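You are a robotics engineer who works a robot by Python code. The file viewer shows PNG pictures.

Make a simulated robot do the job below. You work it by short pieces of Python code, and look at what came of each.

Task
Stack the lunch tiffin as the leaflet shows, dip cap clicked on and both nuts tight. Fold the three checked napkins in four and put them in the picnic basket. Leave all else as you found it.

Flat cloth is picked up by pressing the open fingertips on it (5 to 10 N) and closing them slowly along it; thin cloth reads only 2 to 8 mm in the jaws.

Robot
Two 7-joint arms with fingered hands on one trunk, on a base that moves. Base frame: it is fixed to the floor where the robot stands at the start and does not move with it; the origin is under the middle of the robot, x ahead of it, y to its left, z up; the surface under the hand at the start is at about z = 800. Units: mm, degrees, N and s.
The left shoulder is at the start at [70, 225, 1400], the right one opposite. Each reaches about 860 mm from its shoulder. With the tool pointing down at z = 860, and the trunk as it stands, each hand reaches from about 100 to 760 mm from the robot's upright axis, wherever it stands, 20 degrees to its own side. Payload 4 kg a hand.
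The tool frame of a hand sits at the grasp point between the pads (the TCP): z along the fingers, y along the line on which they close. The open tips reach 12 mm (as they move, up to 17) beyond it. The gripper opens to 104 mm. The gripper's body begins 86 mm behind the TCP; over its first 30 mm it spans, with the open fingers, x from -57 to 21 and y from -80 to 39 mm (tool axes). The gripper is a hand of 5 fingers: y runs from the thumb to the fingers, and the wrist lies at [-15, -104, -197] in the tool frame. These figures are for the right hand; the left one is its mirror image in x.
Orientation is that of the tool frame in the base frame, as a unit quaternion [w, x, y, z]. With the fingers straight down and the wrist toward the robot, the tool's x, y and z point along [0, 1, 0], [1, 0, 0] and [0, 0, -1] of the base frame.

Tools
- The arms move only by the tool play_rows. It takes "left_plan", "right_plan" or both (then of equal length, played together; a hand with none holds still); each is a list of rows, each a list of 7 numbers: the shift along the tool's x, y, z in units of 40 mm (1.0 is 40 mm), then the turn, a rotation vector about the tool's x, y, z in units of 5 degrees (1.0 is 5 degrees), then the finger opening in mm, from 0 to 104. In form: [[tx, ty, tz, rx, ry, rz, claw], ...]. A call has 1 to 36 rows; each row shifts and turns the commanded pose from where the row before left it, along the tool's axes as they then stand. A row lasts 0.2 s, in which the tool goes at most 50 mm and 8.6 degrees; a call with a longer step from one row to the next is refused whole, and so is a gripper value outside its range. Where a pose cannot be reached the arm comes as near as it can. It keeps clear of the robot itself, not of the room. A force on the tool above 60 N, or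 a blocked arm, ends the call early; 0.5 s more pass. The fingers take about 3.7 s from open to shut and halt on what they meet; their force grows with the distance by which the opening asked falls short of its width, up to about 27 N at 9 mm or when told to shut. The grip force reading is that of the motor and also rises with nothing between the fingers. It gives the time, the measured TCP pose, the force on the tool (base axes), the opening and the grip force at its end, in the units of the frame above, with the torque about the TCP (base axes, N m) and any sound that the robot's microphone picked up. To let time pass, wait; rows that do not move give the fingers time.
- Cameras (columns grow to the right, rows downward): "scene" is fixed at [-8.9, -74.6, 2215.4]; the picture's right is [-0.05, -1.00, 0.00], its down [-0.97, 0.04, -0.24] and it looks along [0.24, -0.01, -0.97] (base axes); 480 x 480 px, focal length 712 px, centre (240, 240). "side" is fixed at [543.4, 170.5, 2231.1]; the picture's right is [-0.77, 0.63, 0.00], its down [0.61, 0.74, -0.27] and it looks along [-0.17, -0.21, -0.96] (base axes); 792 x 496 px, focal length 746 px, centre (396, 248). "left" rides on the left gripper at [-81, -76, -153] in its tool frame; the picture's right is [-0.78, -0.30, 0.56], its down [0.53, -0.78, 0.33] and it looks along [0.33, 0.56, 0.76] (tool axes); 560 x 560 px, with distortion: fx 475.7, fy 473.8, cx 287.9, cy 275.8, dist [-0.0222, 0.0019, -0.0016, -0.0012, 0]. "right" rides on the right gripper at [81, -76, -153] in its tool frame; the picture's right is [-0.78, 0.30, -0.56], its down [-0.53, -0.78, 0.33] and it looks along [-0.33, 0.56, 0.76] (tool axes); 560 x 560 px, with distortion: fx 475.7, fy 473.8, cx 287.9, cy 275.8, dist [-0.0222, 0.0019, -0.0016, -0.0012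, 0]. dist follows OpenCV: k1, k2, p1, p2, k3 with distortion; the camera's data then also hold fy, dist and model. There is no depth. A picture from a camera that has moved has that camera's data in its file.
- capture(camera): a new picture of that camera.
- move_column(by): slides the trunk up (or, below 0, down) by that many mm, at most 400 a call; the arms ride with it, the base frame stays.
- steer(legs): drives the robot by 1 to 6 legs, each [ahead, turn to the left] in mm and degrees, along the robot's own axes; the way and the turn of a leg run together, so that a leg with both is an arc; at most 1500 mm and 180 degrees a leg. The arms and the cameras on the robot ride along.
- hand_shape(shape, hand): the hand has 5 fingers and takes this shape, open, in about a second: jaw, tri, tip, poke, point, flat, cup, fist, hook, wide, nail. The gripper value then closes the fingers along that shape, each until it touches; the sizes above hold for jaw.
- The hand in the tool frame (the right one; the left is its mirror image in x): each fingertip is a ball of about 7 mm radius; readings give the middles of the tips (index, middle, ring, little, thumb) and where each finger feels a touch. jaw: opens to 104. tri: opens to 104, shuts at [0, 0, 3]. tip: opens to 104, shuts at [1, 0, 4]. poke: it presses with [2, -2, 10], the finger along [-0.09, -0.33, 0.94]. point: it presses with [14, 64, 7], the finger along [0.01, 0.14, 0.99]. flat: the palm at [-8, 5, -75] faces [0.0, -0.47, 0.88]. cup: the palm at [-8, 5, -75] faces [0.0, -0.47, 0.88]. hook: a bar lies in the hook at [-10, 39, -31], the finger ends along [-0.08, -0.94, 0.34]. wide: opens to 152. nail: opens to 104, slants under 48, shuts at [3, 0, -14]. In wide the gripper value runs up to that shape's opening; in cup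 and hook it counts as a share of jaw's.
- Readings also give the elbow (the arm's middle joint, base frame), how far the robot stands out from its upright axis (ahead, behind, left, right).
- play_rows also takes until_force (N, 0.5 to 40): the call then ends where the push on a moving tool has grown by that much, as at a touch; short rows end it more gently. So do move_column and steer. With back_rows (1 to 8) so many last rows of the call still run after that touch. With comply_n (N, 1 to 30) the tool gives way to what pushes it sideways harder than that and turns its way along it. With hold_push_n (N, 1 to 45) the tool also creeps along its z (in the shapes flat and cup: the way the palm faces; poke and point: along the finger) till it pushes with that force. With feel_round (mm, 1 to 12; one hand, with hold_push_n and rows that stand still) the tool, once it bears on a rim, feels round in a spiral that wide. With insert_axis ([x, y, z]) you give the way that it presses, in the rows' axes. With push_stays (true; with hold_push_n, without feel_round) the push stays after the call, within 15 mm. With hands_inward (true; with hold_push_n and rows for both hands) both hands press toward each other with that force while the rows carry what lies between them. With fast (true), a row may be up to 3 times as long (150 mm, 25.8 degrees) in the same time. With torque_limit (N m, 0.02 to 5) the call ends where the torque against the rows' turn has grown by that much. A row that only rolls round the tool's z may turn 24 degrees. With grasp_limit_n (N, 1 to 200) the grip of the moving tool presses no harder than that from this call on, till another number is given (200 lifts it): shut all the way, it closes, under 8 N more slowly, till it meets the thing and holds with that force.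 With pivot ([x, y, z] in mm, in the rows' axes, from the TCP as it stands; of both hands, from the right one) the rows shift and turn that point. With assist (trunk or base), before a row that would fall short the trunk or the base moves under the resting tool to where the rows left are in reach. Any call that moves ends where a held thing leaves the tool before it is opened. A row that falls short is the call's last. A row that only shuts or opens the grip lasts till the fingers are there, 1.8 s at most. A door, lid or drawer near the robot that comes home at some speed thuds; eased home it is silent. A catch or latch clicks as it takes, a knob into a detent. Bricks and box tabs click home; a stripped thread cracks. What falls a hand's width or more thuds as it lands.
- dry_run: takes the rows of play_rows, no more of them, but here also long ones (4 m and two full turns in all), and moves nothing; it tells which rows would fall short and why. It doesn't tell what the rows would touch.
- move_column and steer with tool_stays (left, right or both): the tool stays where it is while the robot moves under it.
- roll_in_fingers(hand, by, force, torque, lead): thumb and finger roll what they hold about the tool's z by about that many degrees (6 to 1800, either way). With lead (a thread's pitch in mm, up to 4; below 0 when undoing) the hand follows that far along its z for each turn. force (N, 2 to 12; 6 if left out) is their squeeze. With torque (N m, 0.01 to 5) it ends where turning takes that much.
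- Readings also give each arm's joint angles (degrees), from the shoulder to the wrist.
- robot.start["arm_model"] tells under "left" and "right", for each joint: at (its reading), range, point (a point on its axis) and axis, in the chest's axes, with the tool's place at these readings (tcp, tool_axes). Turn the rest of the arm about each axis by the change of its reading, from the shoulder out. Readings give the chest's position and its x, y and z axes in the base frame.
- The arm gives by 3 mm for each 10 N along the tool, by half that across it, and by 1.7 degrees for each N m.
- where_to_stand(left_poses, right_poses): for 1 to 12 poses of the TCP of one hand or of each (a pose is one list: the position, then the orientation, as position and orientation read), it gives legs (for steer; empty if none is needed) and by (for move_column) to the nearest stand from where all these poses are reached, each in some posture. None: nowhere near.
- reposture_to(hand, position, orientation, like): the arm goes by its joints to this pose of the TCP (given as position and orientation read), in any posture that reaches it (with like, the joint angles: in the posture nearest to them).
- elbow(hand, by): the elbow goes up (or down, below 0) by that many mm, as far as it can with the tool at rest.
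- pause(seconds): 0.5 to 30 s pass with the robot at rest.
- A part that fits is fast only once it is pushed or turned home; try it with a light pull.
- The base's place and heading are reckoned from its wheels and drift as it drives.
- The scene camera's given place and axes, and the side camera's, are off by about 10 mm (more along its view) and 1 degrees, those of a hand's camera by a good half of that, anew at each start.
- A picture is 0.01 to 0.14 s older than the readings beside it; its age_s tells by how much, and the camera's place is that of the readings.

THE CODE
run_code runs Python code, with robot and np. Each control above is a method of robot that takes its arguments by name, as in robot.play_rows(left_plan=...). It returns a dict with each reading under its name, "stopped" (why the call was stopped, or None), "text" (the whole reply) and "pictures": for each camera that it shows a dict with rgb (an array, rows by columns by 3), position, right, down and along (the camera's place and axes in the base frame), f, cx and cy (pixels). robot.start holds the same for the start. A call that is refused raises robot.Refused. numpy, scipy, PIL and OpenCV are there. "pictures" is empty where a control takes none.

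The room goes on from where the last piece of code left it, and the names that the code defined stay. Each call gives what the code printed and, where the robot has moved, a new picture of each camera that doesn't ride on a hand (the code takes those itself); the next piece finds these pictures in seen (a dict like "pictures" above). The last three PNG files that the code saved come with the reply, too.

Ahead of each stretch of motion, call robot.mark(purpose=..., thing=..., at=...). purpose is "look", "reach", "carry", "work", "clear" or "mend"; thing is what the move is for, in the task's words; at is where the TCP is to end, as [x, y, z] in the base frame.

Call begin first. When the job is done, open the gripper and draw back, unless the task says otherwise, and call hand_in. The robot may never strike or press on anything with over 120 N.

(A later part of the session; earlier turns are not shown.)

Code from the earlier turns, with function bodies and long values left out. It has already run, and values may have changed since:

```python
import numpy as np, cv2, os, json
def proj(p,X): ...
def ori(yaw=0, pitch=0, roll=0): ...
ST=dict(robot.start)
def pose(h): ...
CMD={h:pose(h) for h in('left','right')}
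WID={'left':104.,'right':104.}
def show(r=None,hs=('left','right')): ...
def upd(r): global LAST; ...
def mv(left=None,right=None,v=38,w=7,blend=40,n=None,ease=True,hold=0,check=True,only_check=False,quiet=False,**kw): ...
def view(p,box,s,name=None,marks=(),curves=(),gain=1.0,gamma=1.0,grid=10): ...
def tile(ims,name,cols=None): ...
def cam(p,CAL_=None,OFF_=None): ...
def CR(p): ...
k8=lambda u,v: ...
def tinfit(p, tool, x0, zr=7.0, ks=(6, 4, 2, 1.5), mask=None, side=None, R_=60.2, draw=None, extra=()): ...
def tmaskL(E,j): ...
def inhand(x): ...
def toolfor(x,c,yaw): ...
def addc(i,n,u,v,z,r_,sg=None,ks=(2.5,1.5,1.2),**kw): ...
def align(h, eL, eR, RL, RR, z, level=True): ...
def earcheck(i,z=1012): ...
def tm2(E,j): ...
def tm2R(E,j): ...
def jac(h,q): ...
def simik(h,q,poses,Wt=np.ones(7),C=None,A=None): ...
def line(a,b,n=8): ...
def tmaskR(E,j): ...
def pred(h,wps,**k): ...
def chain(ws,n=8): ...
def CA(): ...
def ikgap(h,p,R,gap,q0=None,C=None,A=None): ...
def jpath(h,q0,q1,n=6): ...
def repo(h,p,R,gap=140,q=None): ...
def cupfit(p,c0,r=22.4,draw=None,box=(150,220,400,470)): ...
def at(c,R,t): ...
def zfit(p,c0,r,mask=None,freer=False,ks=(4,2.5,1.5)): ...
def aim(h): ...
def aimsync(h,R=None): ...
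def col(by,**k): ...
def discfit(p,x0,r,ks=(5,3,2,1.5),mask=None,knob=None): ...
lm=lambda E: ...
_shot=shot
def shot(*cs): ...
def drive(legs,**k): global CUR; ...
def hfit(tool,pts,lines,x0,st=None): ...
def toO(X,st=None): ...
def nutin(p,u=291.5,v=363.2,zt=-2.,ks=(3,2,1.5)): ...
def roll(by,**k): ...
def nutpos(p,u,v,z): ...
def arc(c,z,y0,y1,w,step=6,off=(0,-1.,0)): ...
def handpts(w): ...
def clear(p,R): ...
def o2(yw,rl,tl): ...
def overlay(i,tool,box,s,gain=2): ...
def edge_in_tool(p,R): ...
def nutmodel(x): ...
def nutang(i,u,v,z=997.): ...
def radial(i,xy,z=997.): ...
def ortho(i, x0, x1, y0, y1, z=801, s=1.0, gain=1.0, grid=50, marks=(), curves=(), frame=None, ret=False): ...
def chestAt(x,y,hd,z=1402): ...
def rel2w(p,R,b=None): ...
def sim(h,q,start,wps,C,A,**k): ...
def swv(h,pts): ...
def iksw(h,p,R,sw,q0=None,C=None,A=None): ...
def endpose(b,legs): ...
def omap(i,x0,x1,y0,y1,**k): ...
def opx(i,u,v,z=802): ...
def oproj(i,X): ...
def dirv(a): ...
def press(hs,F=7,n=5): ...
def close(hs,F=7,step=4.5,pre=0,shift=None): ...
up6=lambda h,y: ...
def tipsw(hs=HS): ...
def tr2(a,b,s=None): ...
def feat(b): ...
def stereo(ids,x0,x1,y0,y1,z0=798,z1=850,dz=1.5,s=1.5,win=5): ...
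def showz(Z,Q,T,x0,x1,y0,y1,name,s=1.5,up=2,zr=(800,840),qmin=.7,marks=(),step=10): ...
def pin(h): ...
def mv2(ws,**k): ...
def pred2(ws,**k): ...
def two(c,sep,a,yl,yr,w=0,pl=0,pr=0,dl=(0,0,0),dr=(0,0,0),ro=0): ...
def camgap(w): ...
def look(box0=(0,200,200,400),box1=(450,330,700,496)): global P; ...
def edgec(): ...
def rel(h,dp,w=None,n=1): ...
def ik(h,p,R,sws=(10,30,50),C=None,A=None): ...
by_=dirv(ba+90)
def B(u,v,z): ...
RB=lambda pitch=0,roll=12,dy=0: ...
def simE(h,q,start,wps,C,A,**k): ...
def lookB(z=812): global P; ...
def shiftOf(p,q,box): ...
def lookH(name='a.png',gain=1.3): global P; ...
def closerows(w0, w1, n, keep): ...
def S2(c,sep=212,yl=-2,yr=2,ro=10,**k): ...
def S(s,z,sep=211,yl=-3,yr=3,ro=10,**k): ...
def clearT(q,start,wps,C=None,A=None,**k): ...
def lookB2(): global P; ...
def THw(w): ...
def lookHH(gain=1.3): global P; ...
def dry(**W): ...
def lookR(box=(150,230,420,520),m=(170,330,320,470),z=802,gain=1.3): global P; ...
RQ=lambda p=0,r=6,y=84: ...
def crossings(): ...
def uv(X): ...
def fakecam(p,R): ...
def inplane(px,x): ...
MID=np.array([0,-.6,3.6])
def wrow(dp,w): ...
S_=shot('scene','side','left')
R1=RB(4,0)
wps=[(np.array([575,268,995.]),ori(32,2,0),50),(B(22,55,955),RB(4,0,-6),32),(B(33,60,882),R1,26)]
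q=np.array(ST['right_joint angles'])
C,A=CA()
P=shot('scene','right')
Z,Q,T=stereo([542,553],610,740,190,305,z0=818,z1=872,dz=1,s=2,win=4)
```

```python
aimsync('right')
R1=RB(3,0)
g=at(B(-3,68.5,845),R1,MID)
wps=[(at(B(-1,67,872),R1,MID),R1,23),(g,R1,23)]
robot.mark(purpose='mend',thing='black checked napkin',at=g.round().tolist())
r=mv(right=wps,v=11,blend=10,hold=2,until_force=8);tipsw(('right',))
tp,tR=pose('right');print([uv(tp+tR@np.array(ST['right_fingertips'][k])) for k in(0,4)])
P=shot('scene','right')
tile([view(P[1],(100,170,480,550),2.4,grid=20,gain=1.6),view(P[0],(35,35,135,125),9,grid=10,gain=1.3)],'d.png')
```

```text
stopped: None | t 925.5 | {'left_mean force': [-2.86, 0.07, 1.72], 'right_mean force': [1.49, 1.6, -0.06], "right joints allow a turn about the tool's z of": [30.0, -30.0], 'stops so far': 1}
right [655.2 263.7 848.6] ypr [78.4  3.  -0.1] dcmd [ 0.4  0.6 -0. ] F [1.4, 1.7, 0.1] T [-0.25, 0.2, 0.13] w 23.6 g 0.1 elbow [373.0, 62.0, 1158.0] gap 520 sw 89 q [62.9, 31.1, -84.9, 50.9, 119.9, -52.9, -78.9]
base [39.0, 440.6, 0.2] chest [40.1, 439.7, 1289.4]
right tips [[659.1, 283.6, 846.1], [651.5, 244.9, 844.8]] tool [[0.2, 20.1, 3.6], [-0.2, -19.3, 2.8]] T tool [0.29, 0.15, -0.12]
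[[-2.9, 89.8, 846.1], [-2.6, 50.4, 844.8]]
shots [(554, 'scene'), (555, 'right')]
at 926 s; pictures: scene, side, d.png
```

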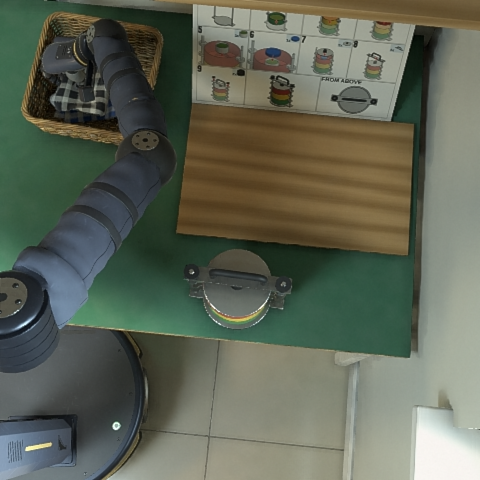

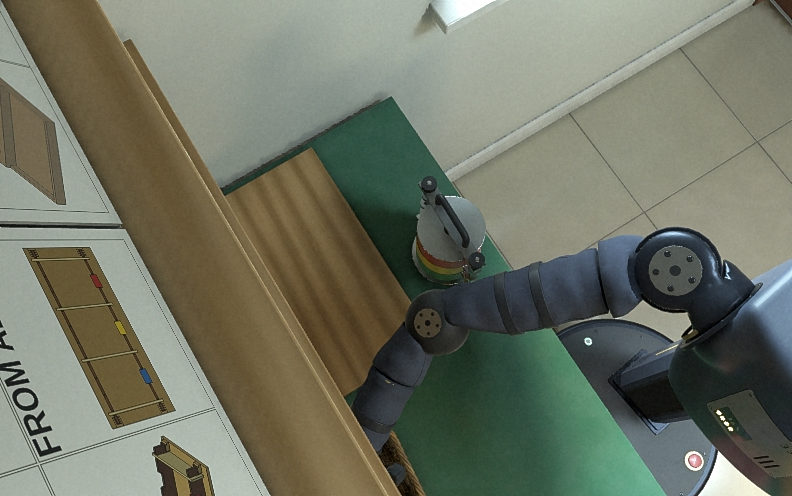

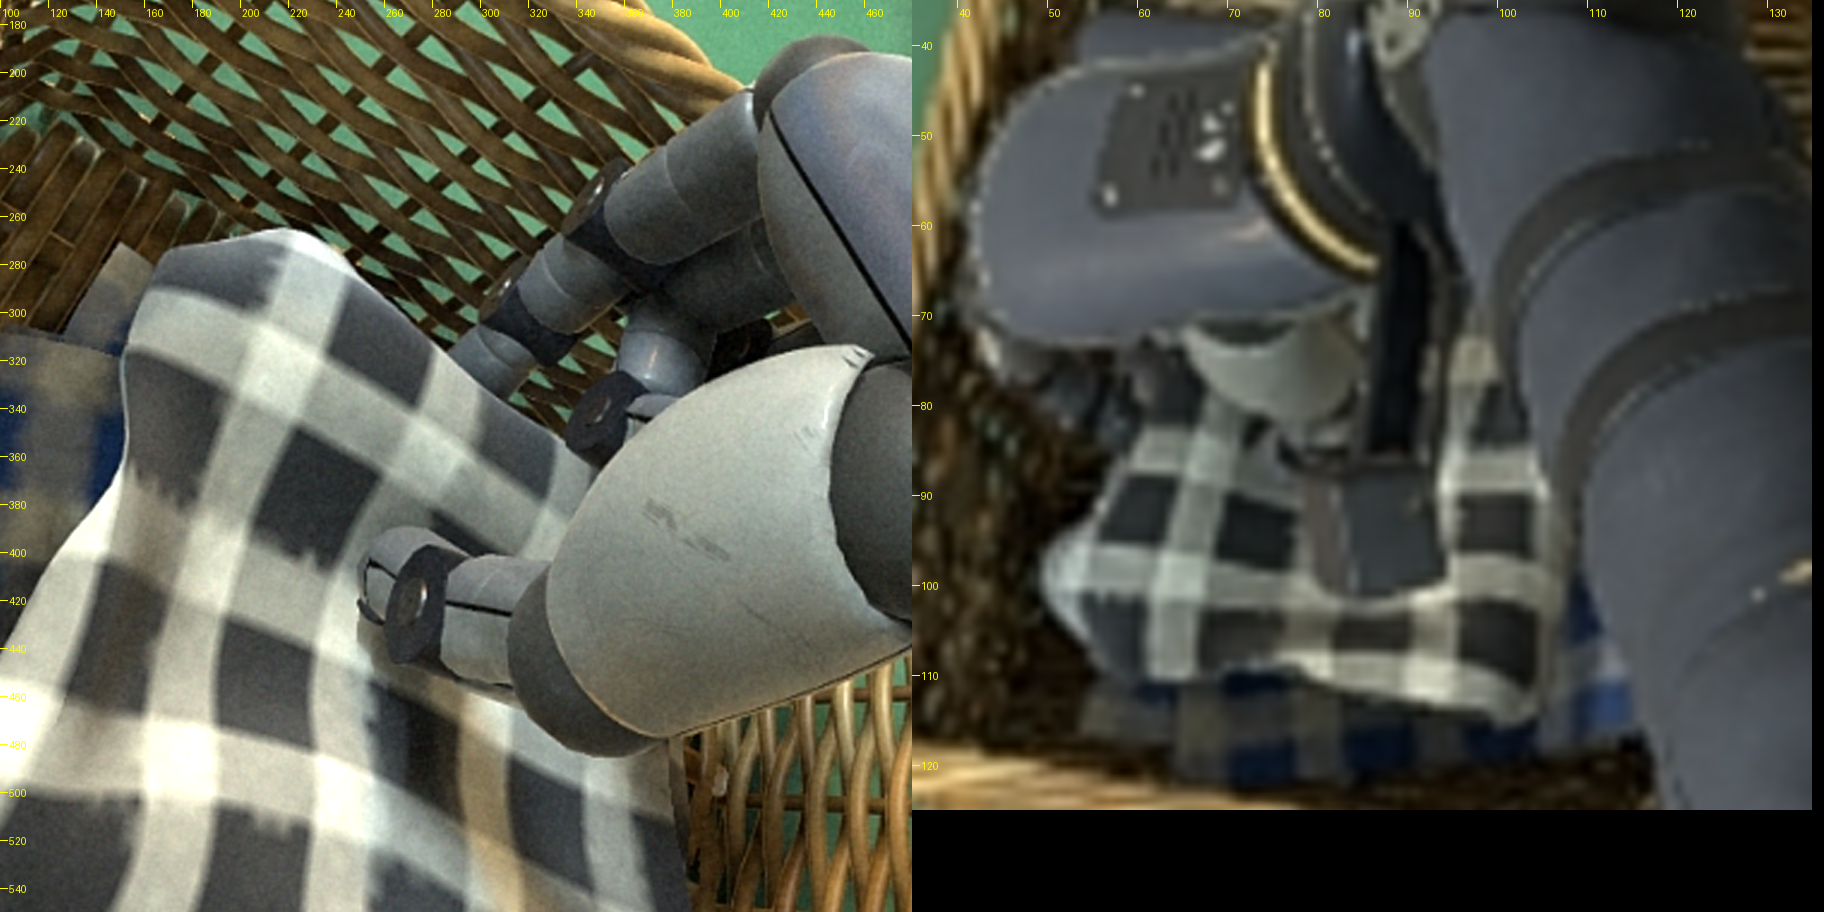

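```python
aimsync('right')
tp,tR=pose('right')
robot.mark(purpose='mend',thing='black checked napkin',at=B(0,44,848).round().tolist())
rows=[wrow([0,0,0],w) for w in (18,13,8,3,0,0,0)]
r=upd(robot.play_rows(right_plan=rows,grasp_limit_n=8));WID['right']=0;aimsync('right');show(r,('right',))
assert ST['right_grip_force']>4 and ST['right_width']>3
wps=[(B(-2,60,857),RB(9,0),0),(B(-1,46,856),RB(11,0),0),(B(0,43,848),RB(7,0),0)]
r=mv(right=wps,v=6,w=4,blend=6,hold=2)
lookB(840)
tile([view(P[1],(40,170,420,550),2.4,grid=20,gain=1.6),view(P[0],(35,35,135,125),9,grid=10,gain=1.3)],'d.png')
```

```text
stopped: None | t 927.6 | {'left_mean force': [-2.86, 0.07, 1.74], 'right_mean force': [1.45, 1.64, 0.11], "right joints allow a turn about the tool's z of": [30.0, -30.0], 'stops so far': 1}
right [655.2 263.5 848.8] ypr [78.4  2.9 -0.1] dcmd [ 0.3 -0.3  0.2] F [1.4, 1.7, 0.2] T [-0.25, 0.2, 0.14] w 9.7 g 7.5 elbow [373.0, 62.0, 1158.0] gap 520 sw 89 q [62.9, 31.2, -84.9, 50.9, 119.9, -52.8, -78.9]
base [39.0, 440.6, 0.2] chest [40.1, 439.7, 1289.4]
stopped: None | t 929.7 | {'left_mean force': [-2.76, -0.4, 1.64], 'right_mean force': [0.01, 0.86, 0.45], "right joints allow a turn about the tool's z of": [30.0, -20.0], 'stops so far': 1}
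right [652.5 236.7 848. ] ypr [78.4  7.3 -0. ] dcmd [-0.1 -0.4  0. ] F [0.0, 1.0, 0.7] T [-0.18, 0.0, -0.04] w 9.7 g 7.8 elbow [362.0, 49.0, 1153.0] gap 506 sw 88 q [60.8, 33.7, -82.1, 48.4, 126.1, -55.4, -87.3]
base [39.0, 440.6, 0.2] chest [40.1, 439.6, 1289.3]
shots [(556, 'scene'), (557, 'right')]
at 930 s; pictures: scene, side, a.png, b.png, d.png
```

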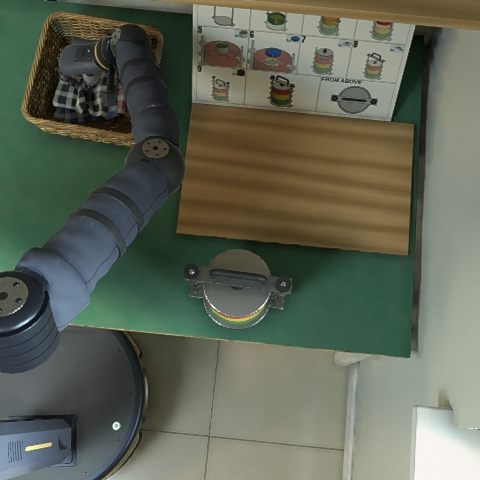

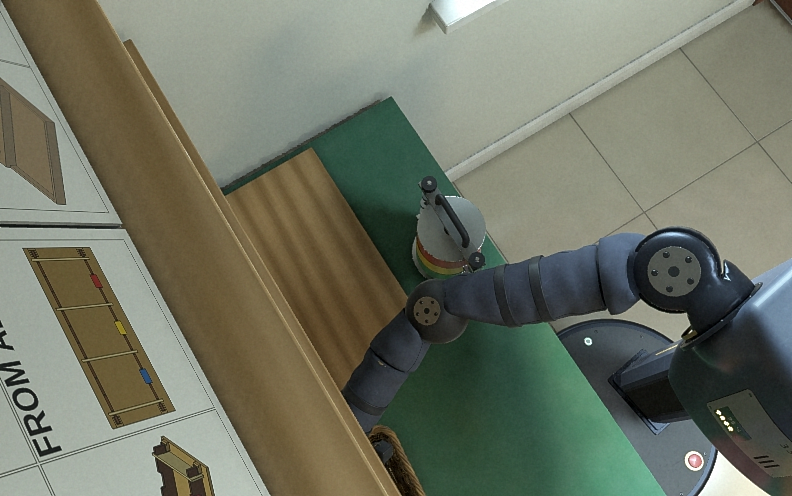

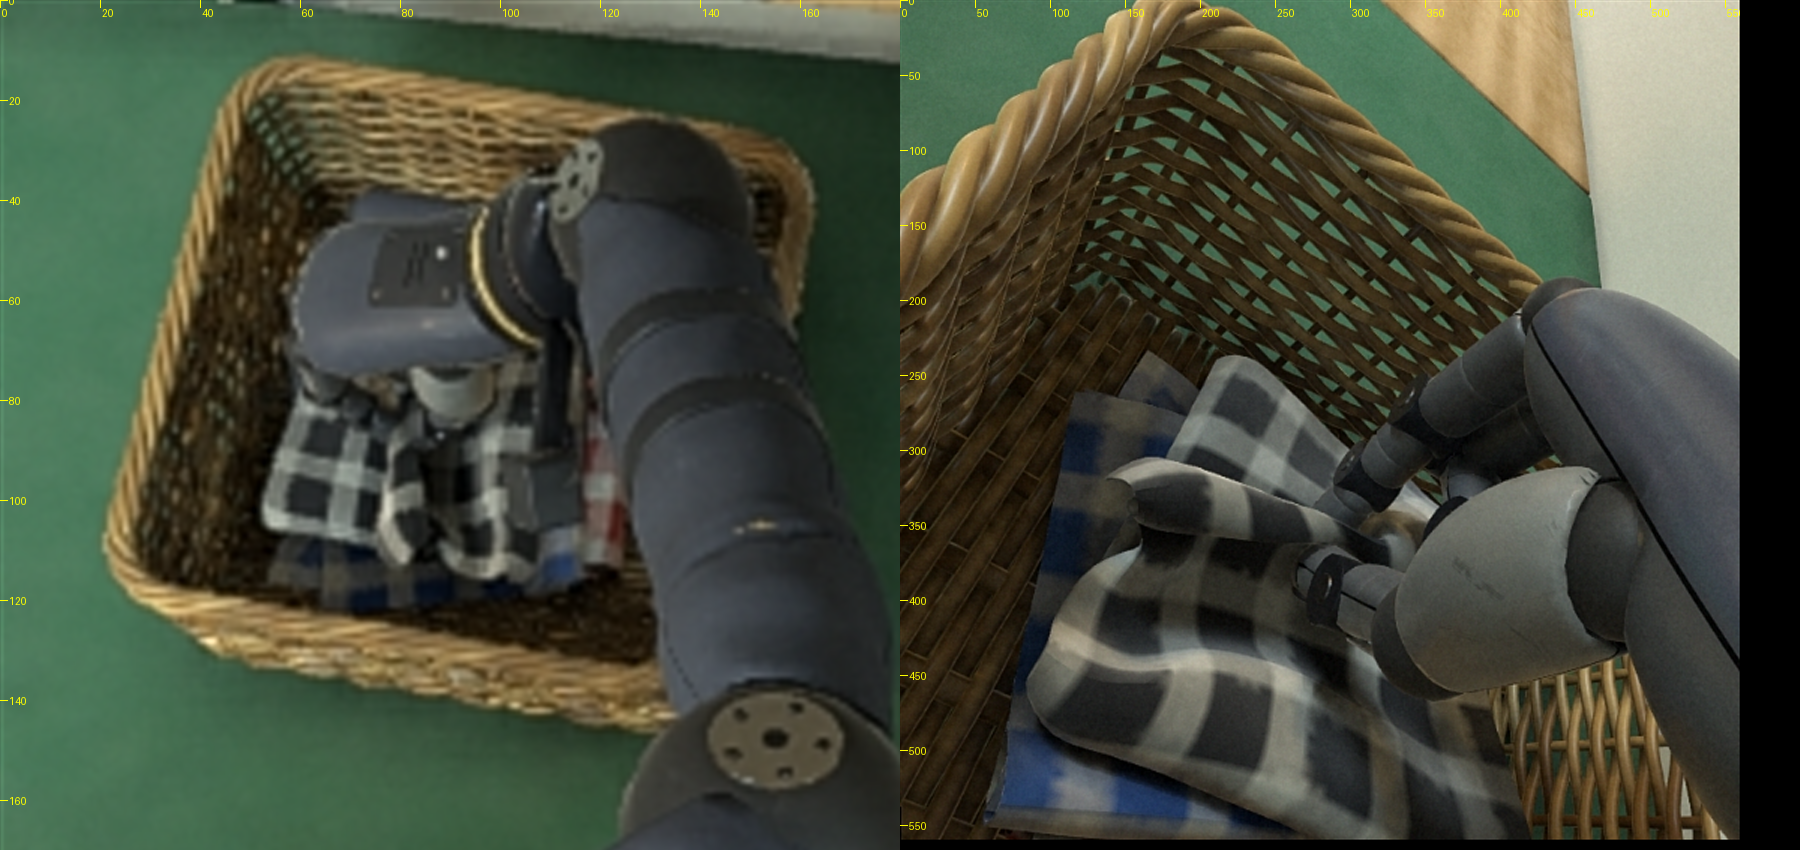

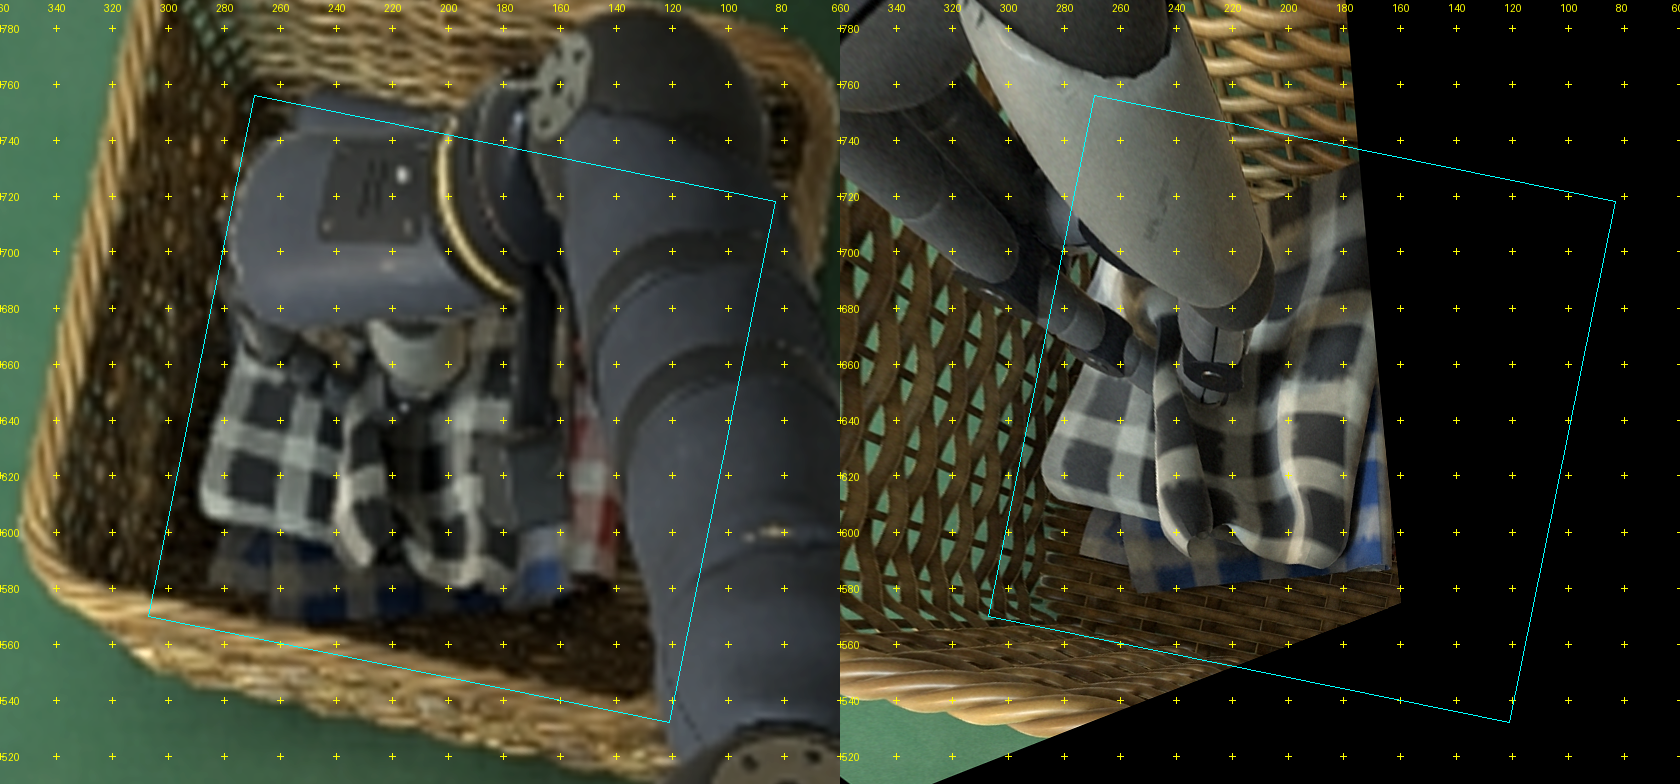

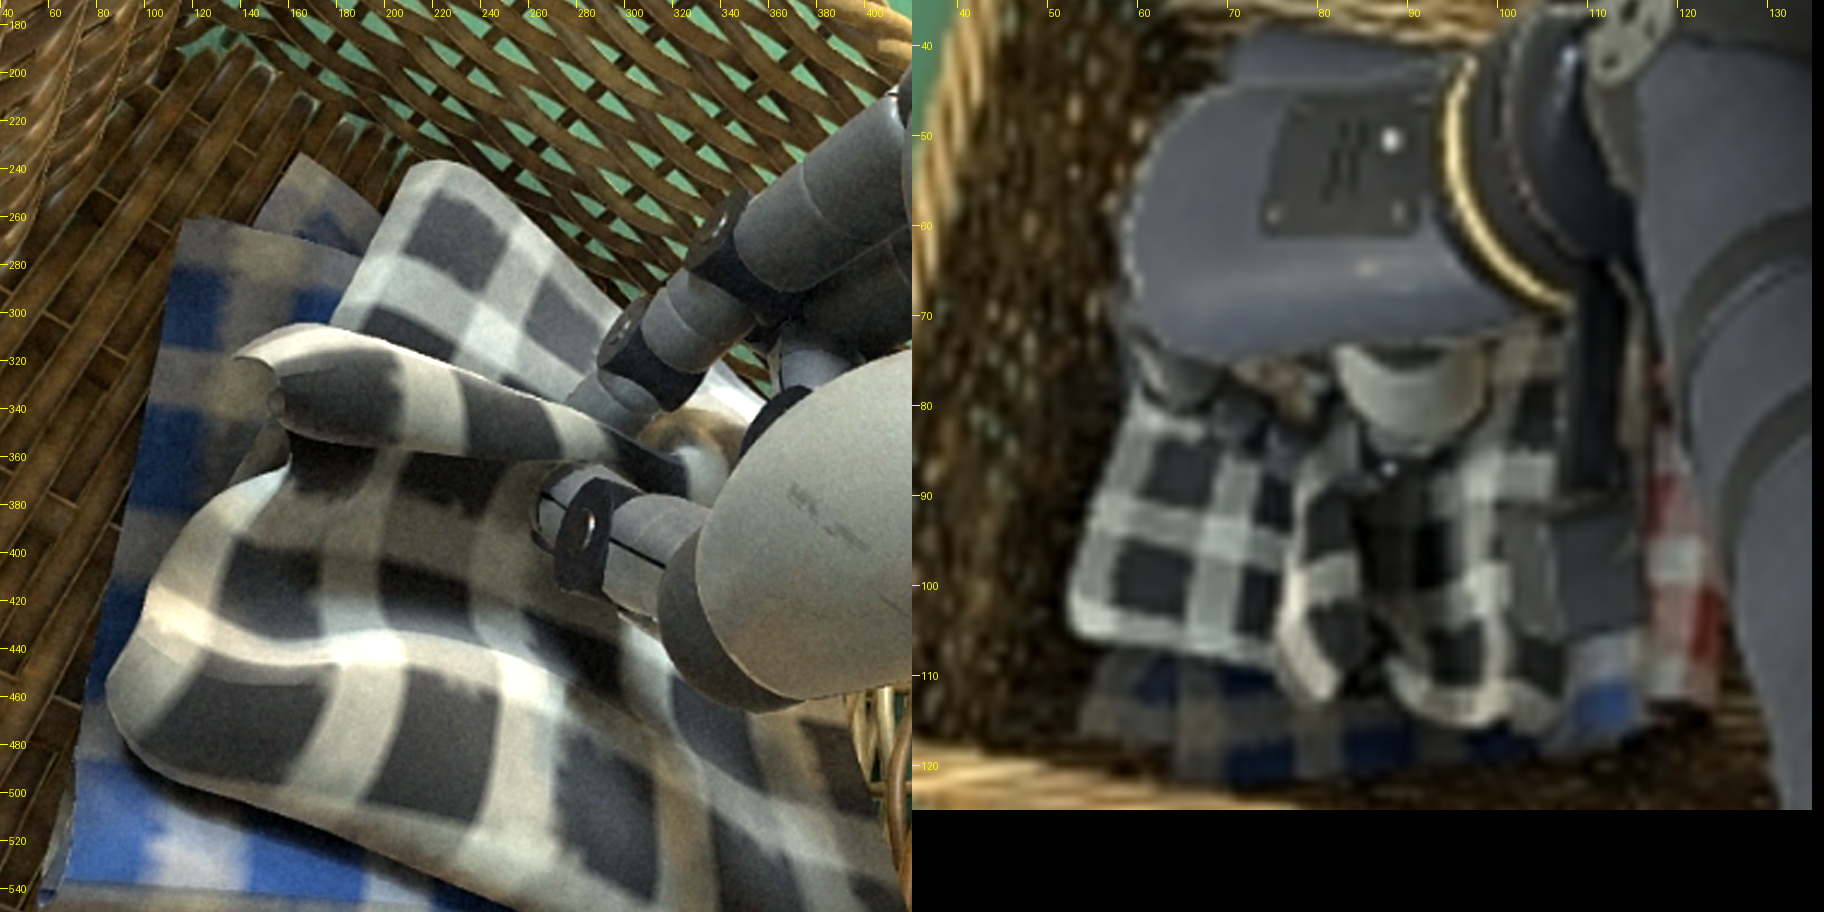

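```python
cL=cam(551)
def fakeL(p,R):
    tp,tR=pose('left');c=dict(cL);M=R@tR.T
    c['position']=p+M@(np.array(cL['position'])-tp)
    for k in('right','down','along'): c[k]=M@np.array(cL[k])
    return c
tg=np.array([B(-55,40,840),B(0,52,835),B(60,60,835),B(62,90,830)])
CP=B(-35,235,1090)
for y in(-50,-65,-80,-95,-110):
    for pt in(-10,0,10):
        R=ori(y,pt,0);p=CP-R@np.array([-81,-76,-153.]);c=fakeL(p,R)
        print(y,pt,'tcp',uv(p),np.round(proj(c,tg)).astype(int).tolist())
```

```text
-50 -10 tcp [53.2, 268.3, 926.1] [[788, -6], [630, 22], [500, 31], [479, 85]]
-50 0 tcp [74.9, 251.1, 937.0] [[861, 82], [689, 106], [554, 112], [532, 163]]
-50 10 tcp [94.8, 235.3, 952.5] [[956, 170], [759, 190], [611, 192], [588, 241]]
-65 -10 tcp [58.8, 244.4, 926.1] [[648, -5], [522, 44], [411, 74], [404, 125]]
-65 0 tcp [75.3, 222.1, 937.0] [[707, 81], [576, 126], [463, 151], [455, 199]]
-65 10 tcp [90.4, 201.7, 952.5] [[777, 166], [635, 206], [515, 227], [506, 274]]
-80 -10 tcp [58.1, 219.8, 926.1] [[530, 19], [433, 82], [340, 128], [346, 174]]
-80 0 tcp [68.2, 194.0, 937.0] [[584, 102], [485, 159], [391, 200], [394, 245]]
-80 10 tcp [77.5, 170.3, 952.5] [[643, 183], [538, 236], [439, 272], [442, 317]]
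-95 -10 tcp [50.9, 196.2, 926.1] [[435, 59], [362, 131], [287, 190], [302, 232]]
-95 0 tcp [54.1, 168.7, 937.0] [[487, 138], [412, 203], [335, 257], [348, 299]]
-95 10 tcp [57.0, 143.4, 952.5] [[540, 215], [461, 276], [380, 326], [392, 370]]
-110 -10 tcp [38.0, 175.3, 926.1] [[358, 111], [308, 188], [249, 258], [272, 295]]
-110 0 tcp [33.9, 147.9, 937.0] [[409, 184], [356, 256], [293, 322], [314, 361]]
-110 10 tcp [30.1, 122.7, 952.5] [[459, 257], [401, 327], [334, 391], [354, 433]]
at 930 s; pictures: none, as the robot has not moved
```

```python
print('wall foot',opx(556,110,4,800),opx(556,175,12,800))
for px in [(190,0),(250,46),(390,150)]: print('wall foot R',opx(542,*px,800).round())
CP=B(-85,255,1120);RL=ori(-80,0,0);pL=CP-RL@np.array([-81,-76,-153.]);c=fakeL(pL,RL)
print(pL,uv(pL),np.round(proj(c,tg)).astype(int).tolist())
aimsync('left')
wl=[(np.array([580,600,960.]),ori(-74,12,0),46),(pL,RL,46)]
mv(left=wl,v=35,w=7,blend=60,only_check=True)
```

```text
wall foot [859.8 178.2 800. ] [835.7  35.9 800. ]
wall foot R [878. 349. 800.]
wall foot R [869. 278. 800.]
wall foot R [849.  73. 800.]
[704.5 401.  967. ] [18.2, 214.0, 967.0] [[494, 137], [417, 182], [342, 214], [344, 252]]
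15 rows every row is in reach
left fingertips at the last pose, as now bent (base frame): [[710.0, 371.0, 962.0], [713.0, 406.0, 1013.0], [728.0, 412.0, 1022.0], [739.0, 415.0, 1028.0], [699.0, 431.0, 963.0]]
at 930 s; pictures: scene, side
```

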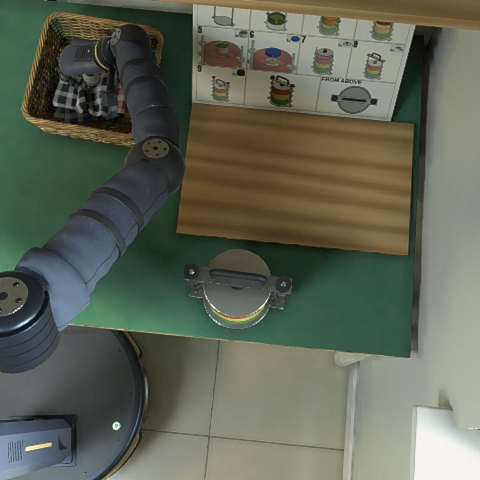

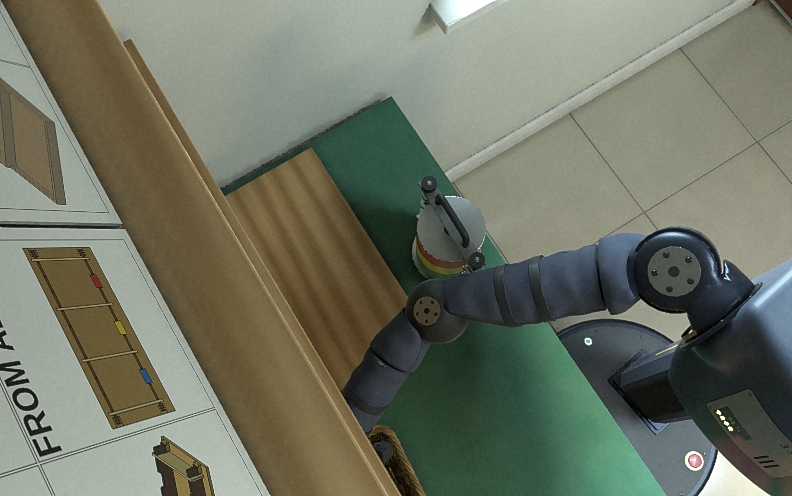

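```python
aimsync('left')
robot.mark(purpose='look',thing='black checked napkin',at=pL.round().tolist())
r=mv(left=wl,v=35,w=7,blend=60,hold=1);show(None,('right',))
def lookL(box=(290,80,560,330),n=4,name='d.png'):
    global PL_
    ims=[_shot('left') for _ in range(n-1)];PL_=shot('left');pa=dict(PL_)
    pa['rgb']=np.mean([i['rgb'].astype(float) for i in ims+[PL_]],0).round().astype(np.uint8)
    tile([view(pa,box,4,grid=20,gain=1.8),view(PL_,(0,0,560,560),1.3,grid=100)],name)
lookL()
```

```text
stopped: None | t 933.4 | {"left joints allow a turn about the tool's z of": [0.0, -130.0], 'stops so far': 1}
left [704.6 400.8 965.5] ypr [-80.1  -0.2  -0. ] dcmd [ 0.1 -0.2 -1.5] F [1.2, 1.1, 2.5] T [-0.08, 0.2, -0.33] w 46.2 g 0.2 elbow [425.0, 644.0, 1194.0] gap 1103 sw 63 q [71.8, -0.6, -67.4, 32.3, 92.0, -64.1, -58.3]
base [39.0, 440.6, 0.2] chest [40.1, 439.9, 1288.9]
right [652.6 236.9 848.2] ypr [78.4  7.3 -0. ] dcmd [ 0.  -0.2  0.2] F [0.3, 0.8, 0.2] T [-0.09, -0.06, 0.05] w 9.7 g 7.3 elbow [362.0, 49.0, 1152.0] gap 506 sw 88 q [60.9, 33.8, -82.1, 48.5, 126.1, -55.4, -87.2]
base [39.0, 440.6, 0.2] chest [40.1, 439.9, 1288.9]
shots [(558, 'left')]
shots [(559, 'left')]
shots [(560, 'left')]
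shots [(561, 'left')]
at 933 s; pictures: scene, side
```

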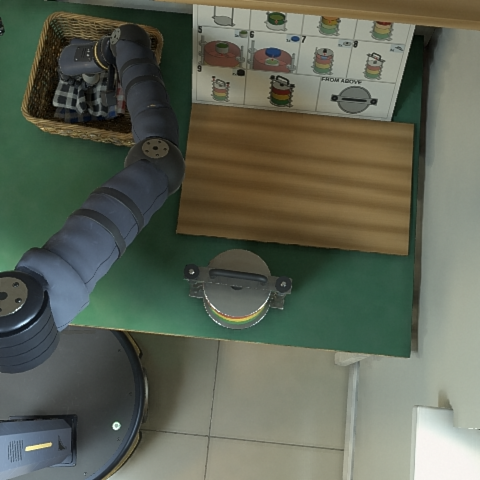

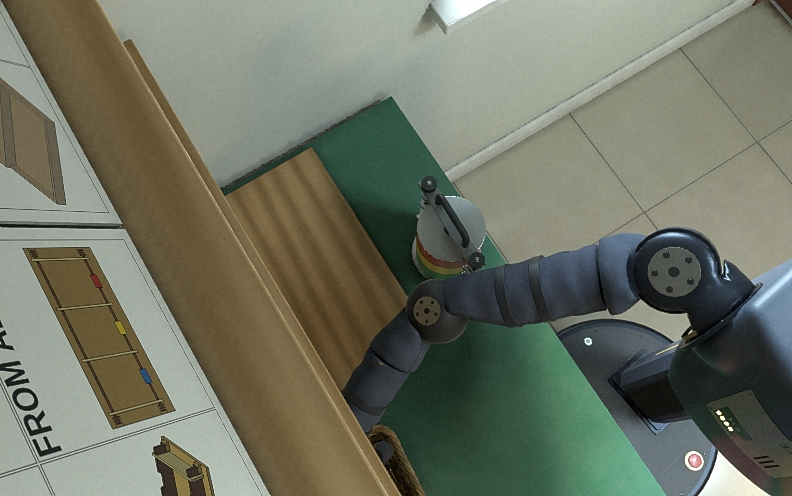

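```python
def lookL(box=(300,50,540,270),n=3,name='d.png'):
    global PL_
    ims=[_shot('left') for _ in range(n-1)];PL_=shot('left');pa=dict(PL_)
    pa['rgb']=np.mean([i['rgb'].astype(float) for i in ims+[PL_]],0).round().astype(np.uint8)
    tile([view(pa,box,4,grid=20,gain=1.8),view(PL_,(0,0,560,560),1.3,grid=100)],name)
lookL(name='e.png')
```

```text
shots [(562, 'left')]
shots [(563, 'left')]
shots [(564, 'left')]
at 933 s; pictures: e.png
```

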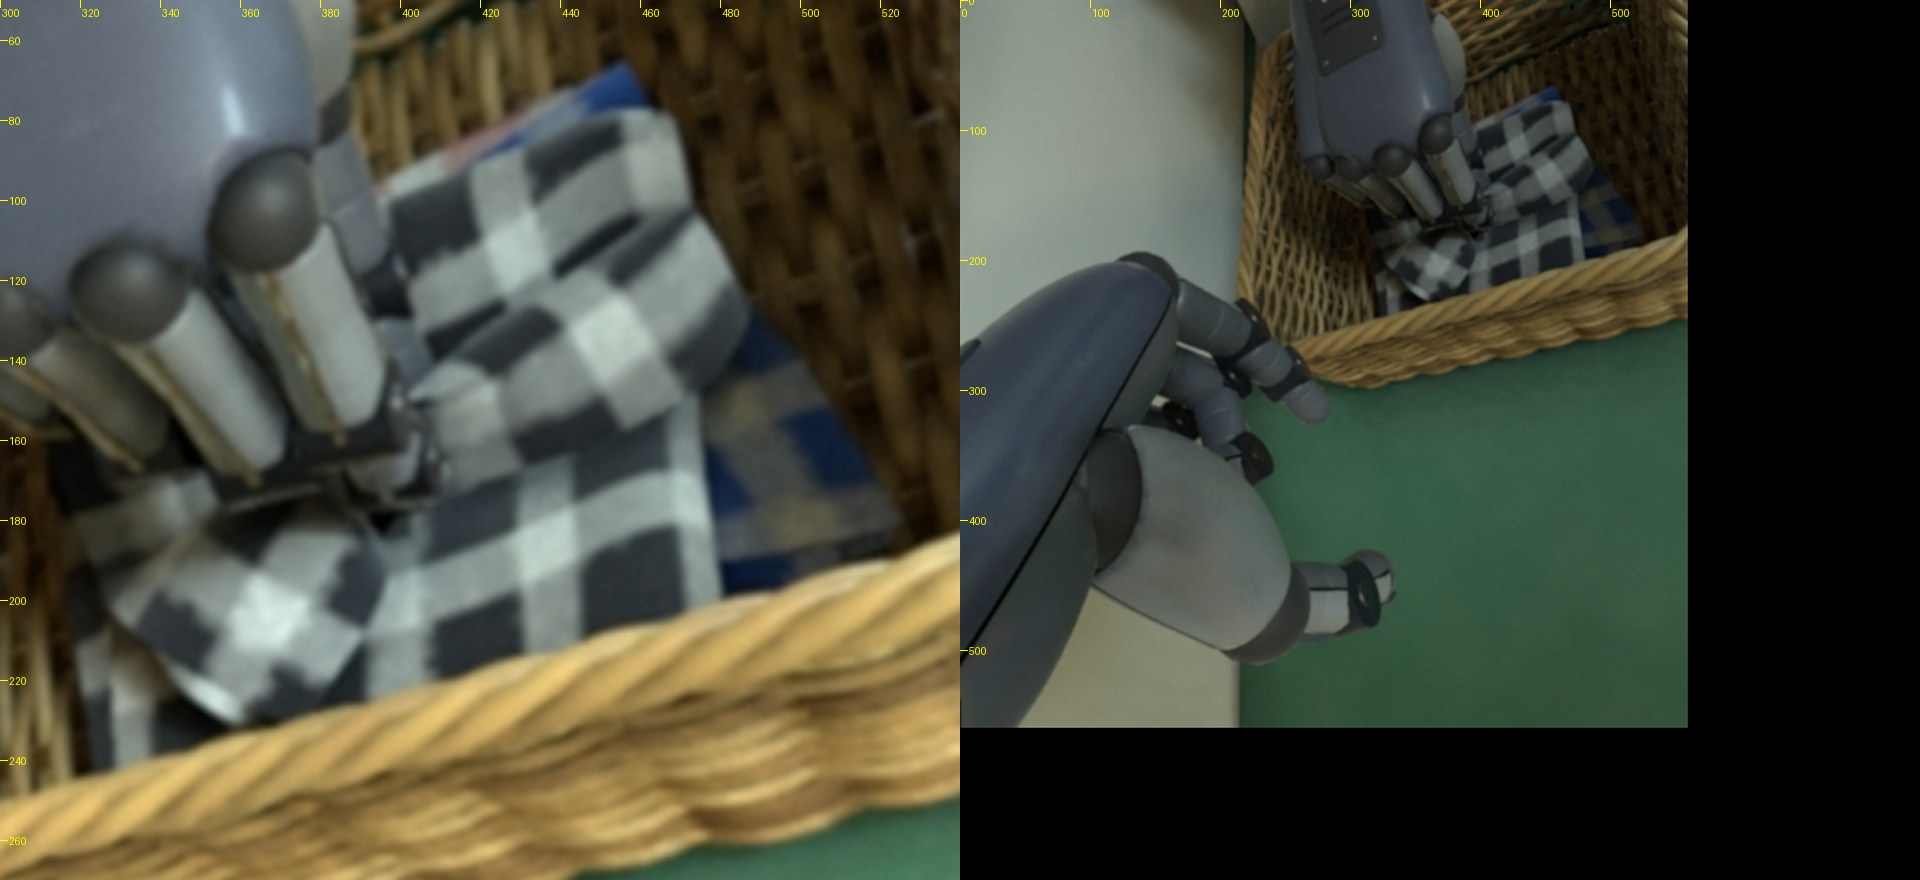

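```python
print('far corner',uv(opx(564,360,228,838)),'near foot',uv(opx(564,455,158,828)),'tail far edge',uv(opx(564,325,240,828)))
aimsync('right')
wps=[(B(0,40,843.5),RB(8,0),0),(B(0,33,838.5),RB(4,0),0)]
robot.mark(purpose='mend',thing='black checked napkin',at=wps[-1][0].round().tolist())
r=mv(right=wps,v=4,w=4,blend=4,hold=3);tipsw(('right',))
lookL(name='e.png')
P=shot('scene','right')
tile([view(P[1],(40,170,420,550),2.4,grid=20,gain=1.6),view(P[0],(35,35,135,125),9,grid=10,gain=1.3)],'d.png')
```

```text
far corner [38.1, 84.4, 838.0] near foot [-33.8, 44.2, 828.0] tail far edge [73.1, 80.2, 828.0]
stopped: None | t 935.2 | {'left_mean force': [0.43, 0.96, 2.94], 'right_mean force': [0.27, 2.11, -0.74], "right joints allow a turn about the tool's z of": [30.0, -20.0], 'stops so far': 1}
right [651.1 226.9 838.5] ypr [78.8  4.1 -0.1] dcmd [ 0.5 -0.4  0. ] F [0.3, 2.1, -0.7] T [-0.24, 0.06, -0.01] w 9.7 g 7.5 elbow [364.0, 52.0, 1153.0] gap 509 sw 90 q [61.3, 33.2, -83.5, 47.4, 123.8, -55.5, -86.2]
base [39.0, 440.6, 0.2] chest [40.0, 439.4, 1288.9]
right tips [[650.4, 234.0, 836.0], [649.3, 218.0, 836.5]] tool [[2.1, 6.6, 3.0], [0.0, -9.2, 1.3]] T tool [0.25, 0.01, 0.01]
shots [(565, 'left')]
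shots [(566, 'left')]
shots [(567, 'left')]
shots [(568, 'scene'), (569, 'right')]
at 935 s; pictures: scene, side, e.png, d.png
```

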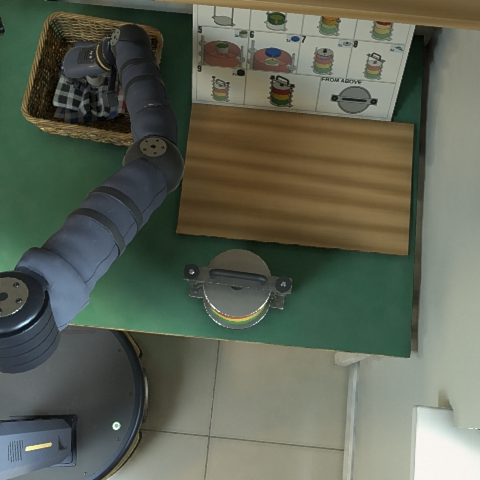

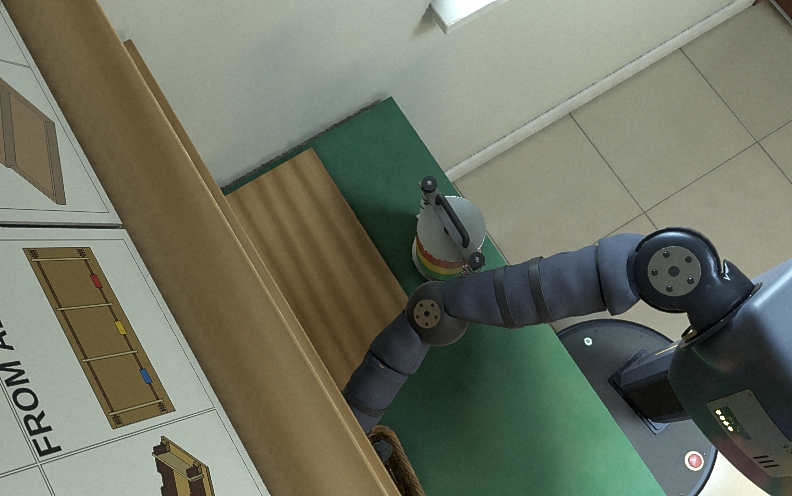

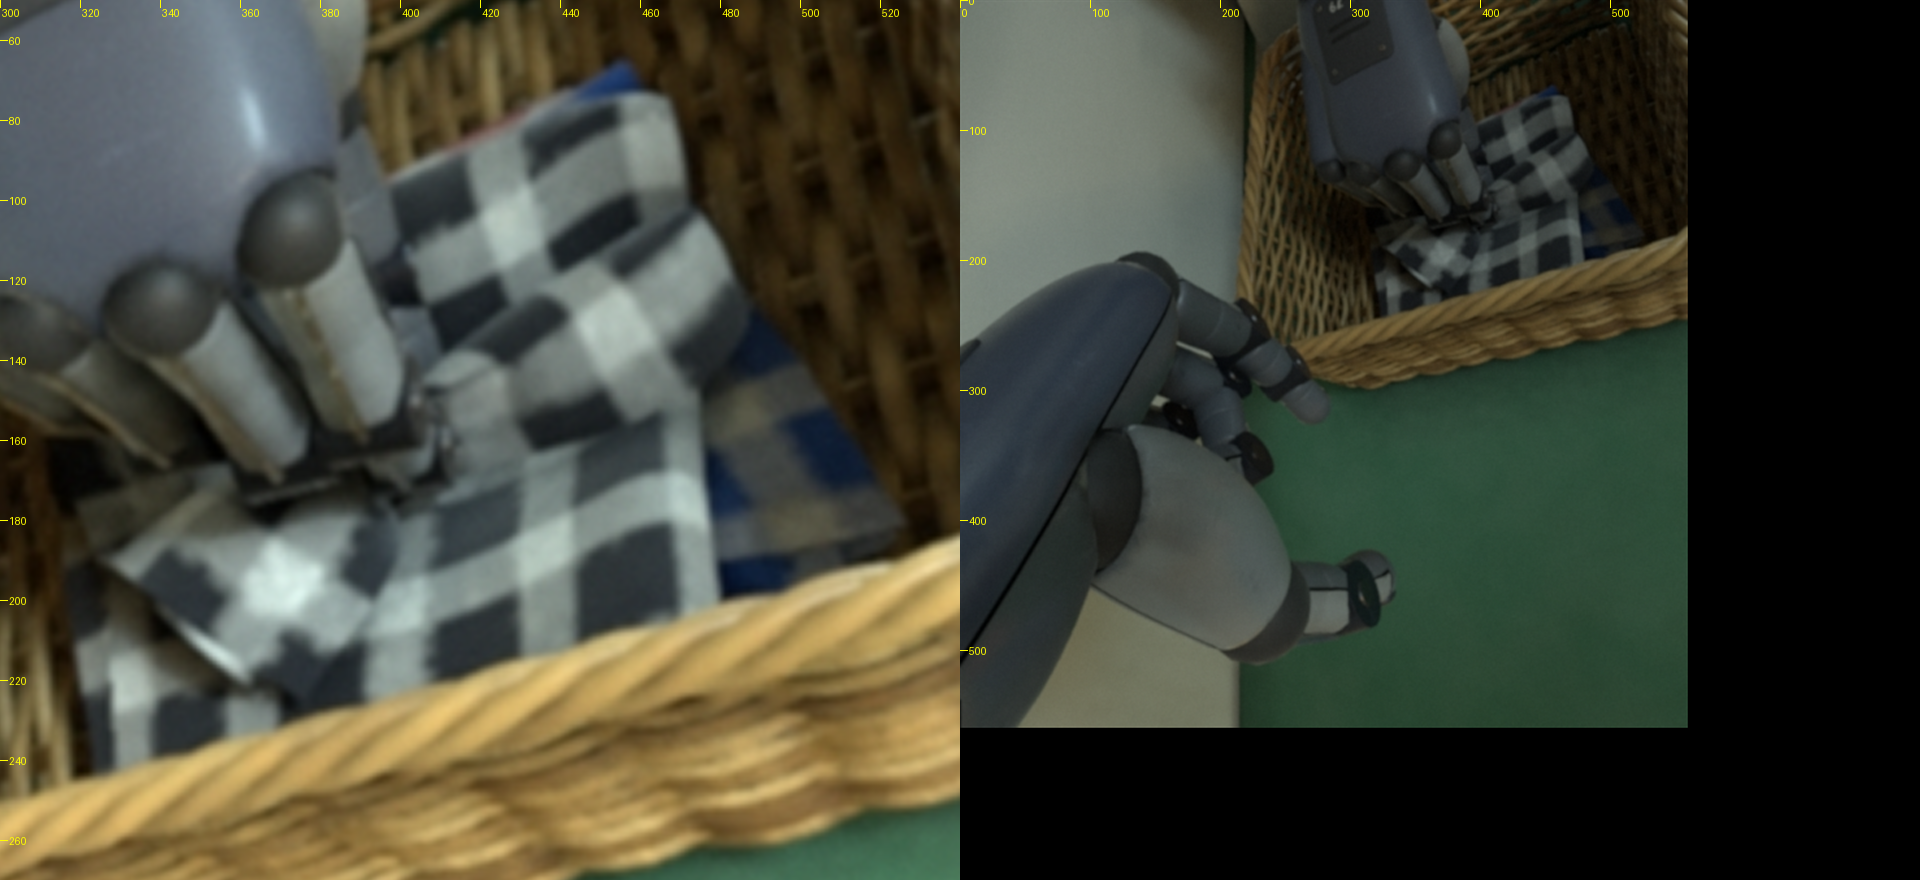

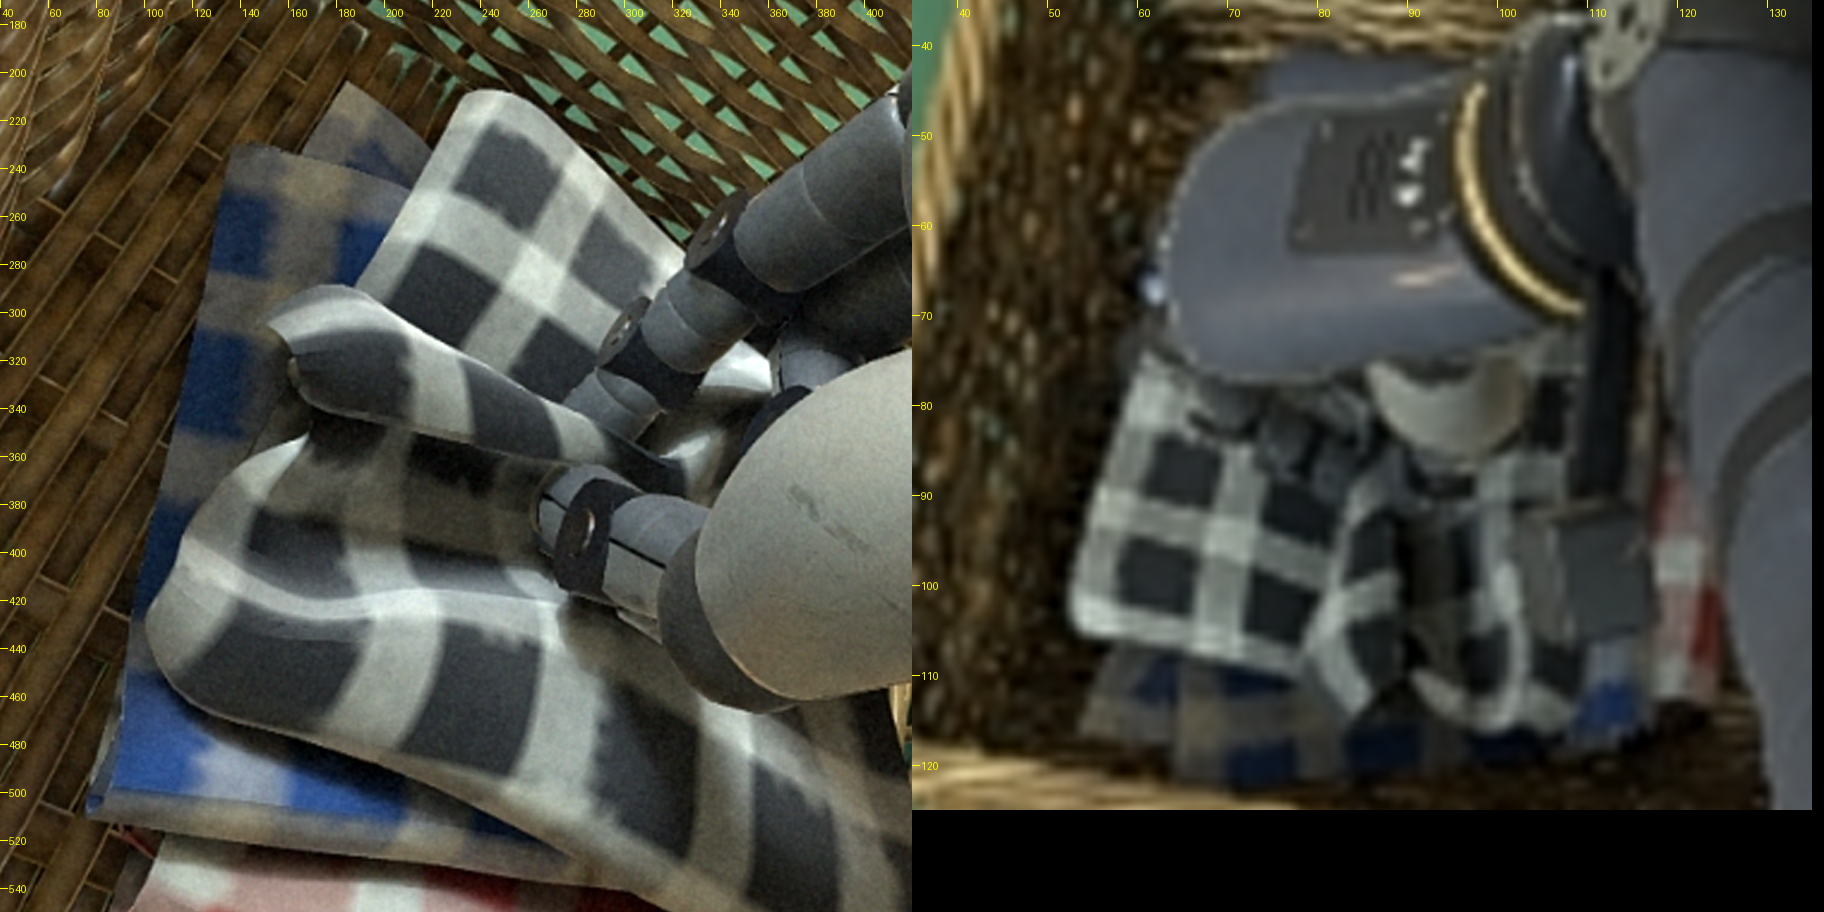

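```python
aimsync('right');tp,tR=pose('right')
rows=[wrow([0,0,-1.7]-by_*.8,0)]*2+[wrow([0,0,0],0)]*3
r=upd(robot.play_rows(right_plan=rows));aimsync('right');show(r,('right',));tipsw(('right',))
print([l for l in r['text'].split('\n') if 'touch' in l][:4])
lookL(name='e.png')
```

```text
stopped: None | t 936.3 | {'left_mean force': [0.44, 0.97, 2.93], 'right_mean force': [-1.0, 0.74, 0.06], "right joints allow a turn about the tool's z of": [30.0, -20.0], 'stops so far': 1}
right [650.3 225.9 835. ] ypr [78.8  4.1 -0.1] dcmd [ 0.1 -0.1 -0.3] F [-1.1, 0.7, 0.1] T [-0.19, -0.15, -0.18] w 9.7 g 8.2 elbow [364.0, 53.0, 1151.0] gap 510 sw 89 q [60.9, 33.0, -83.3, 46.8, 123.9, -55.5, -86.7]
base [39.0, 440.6, 0.2] chest [40.1, 439.4, 1288.9]
right tips [[649.6, 233.0, 832.5], [648.5, 217.0, 833.0]] tool [[2.1, 6.6, 3.0], [0.0, -9.2, 1.3]] T tool [0.16, -0.2, 0.17]
[]
shots [(570, 'left')]
shots [(571, 'left')]
shots [(572, 'left')]
at 936 s; pictures: scene, side, e.png
```

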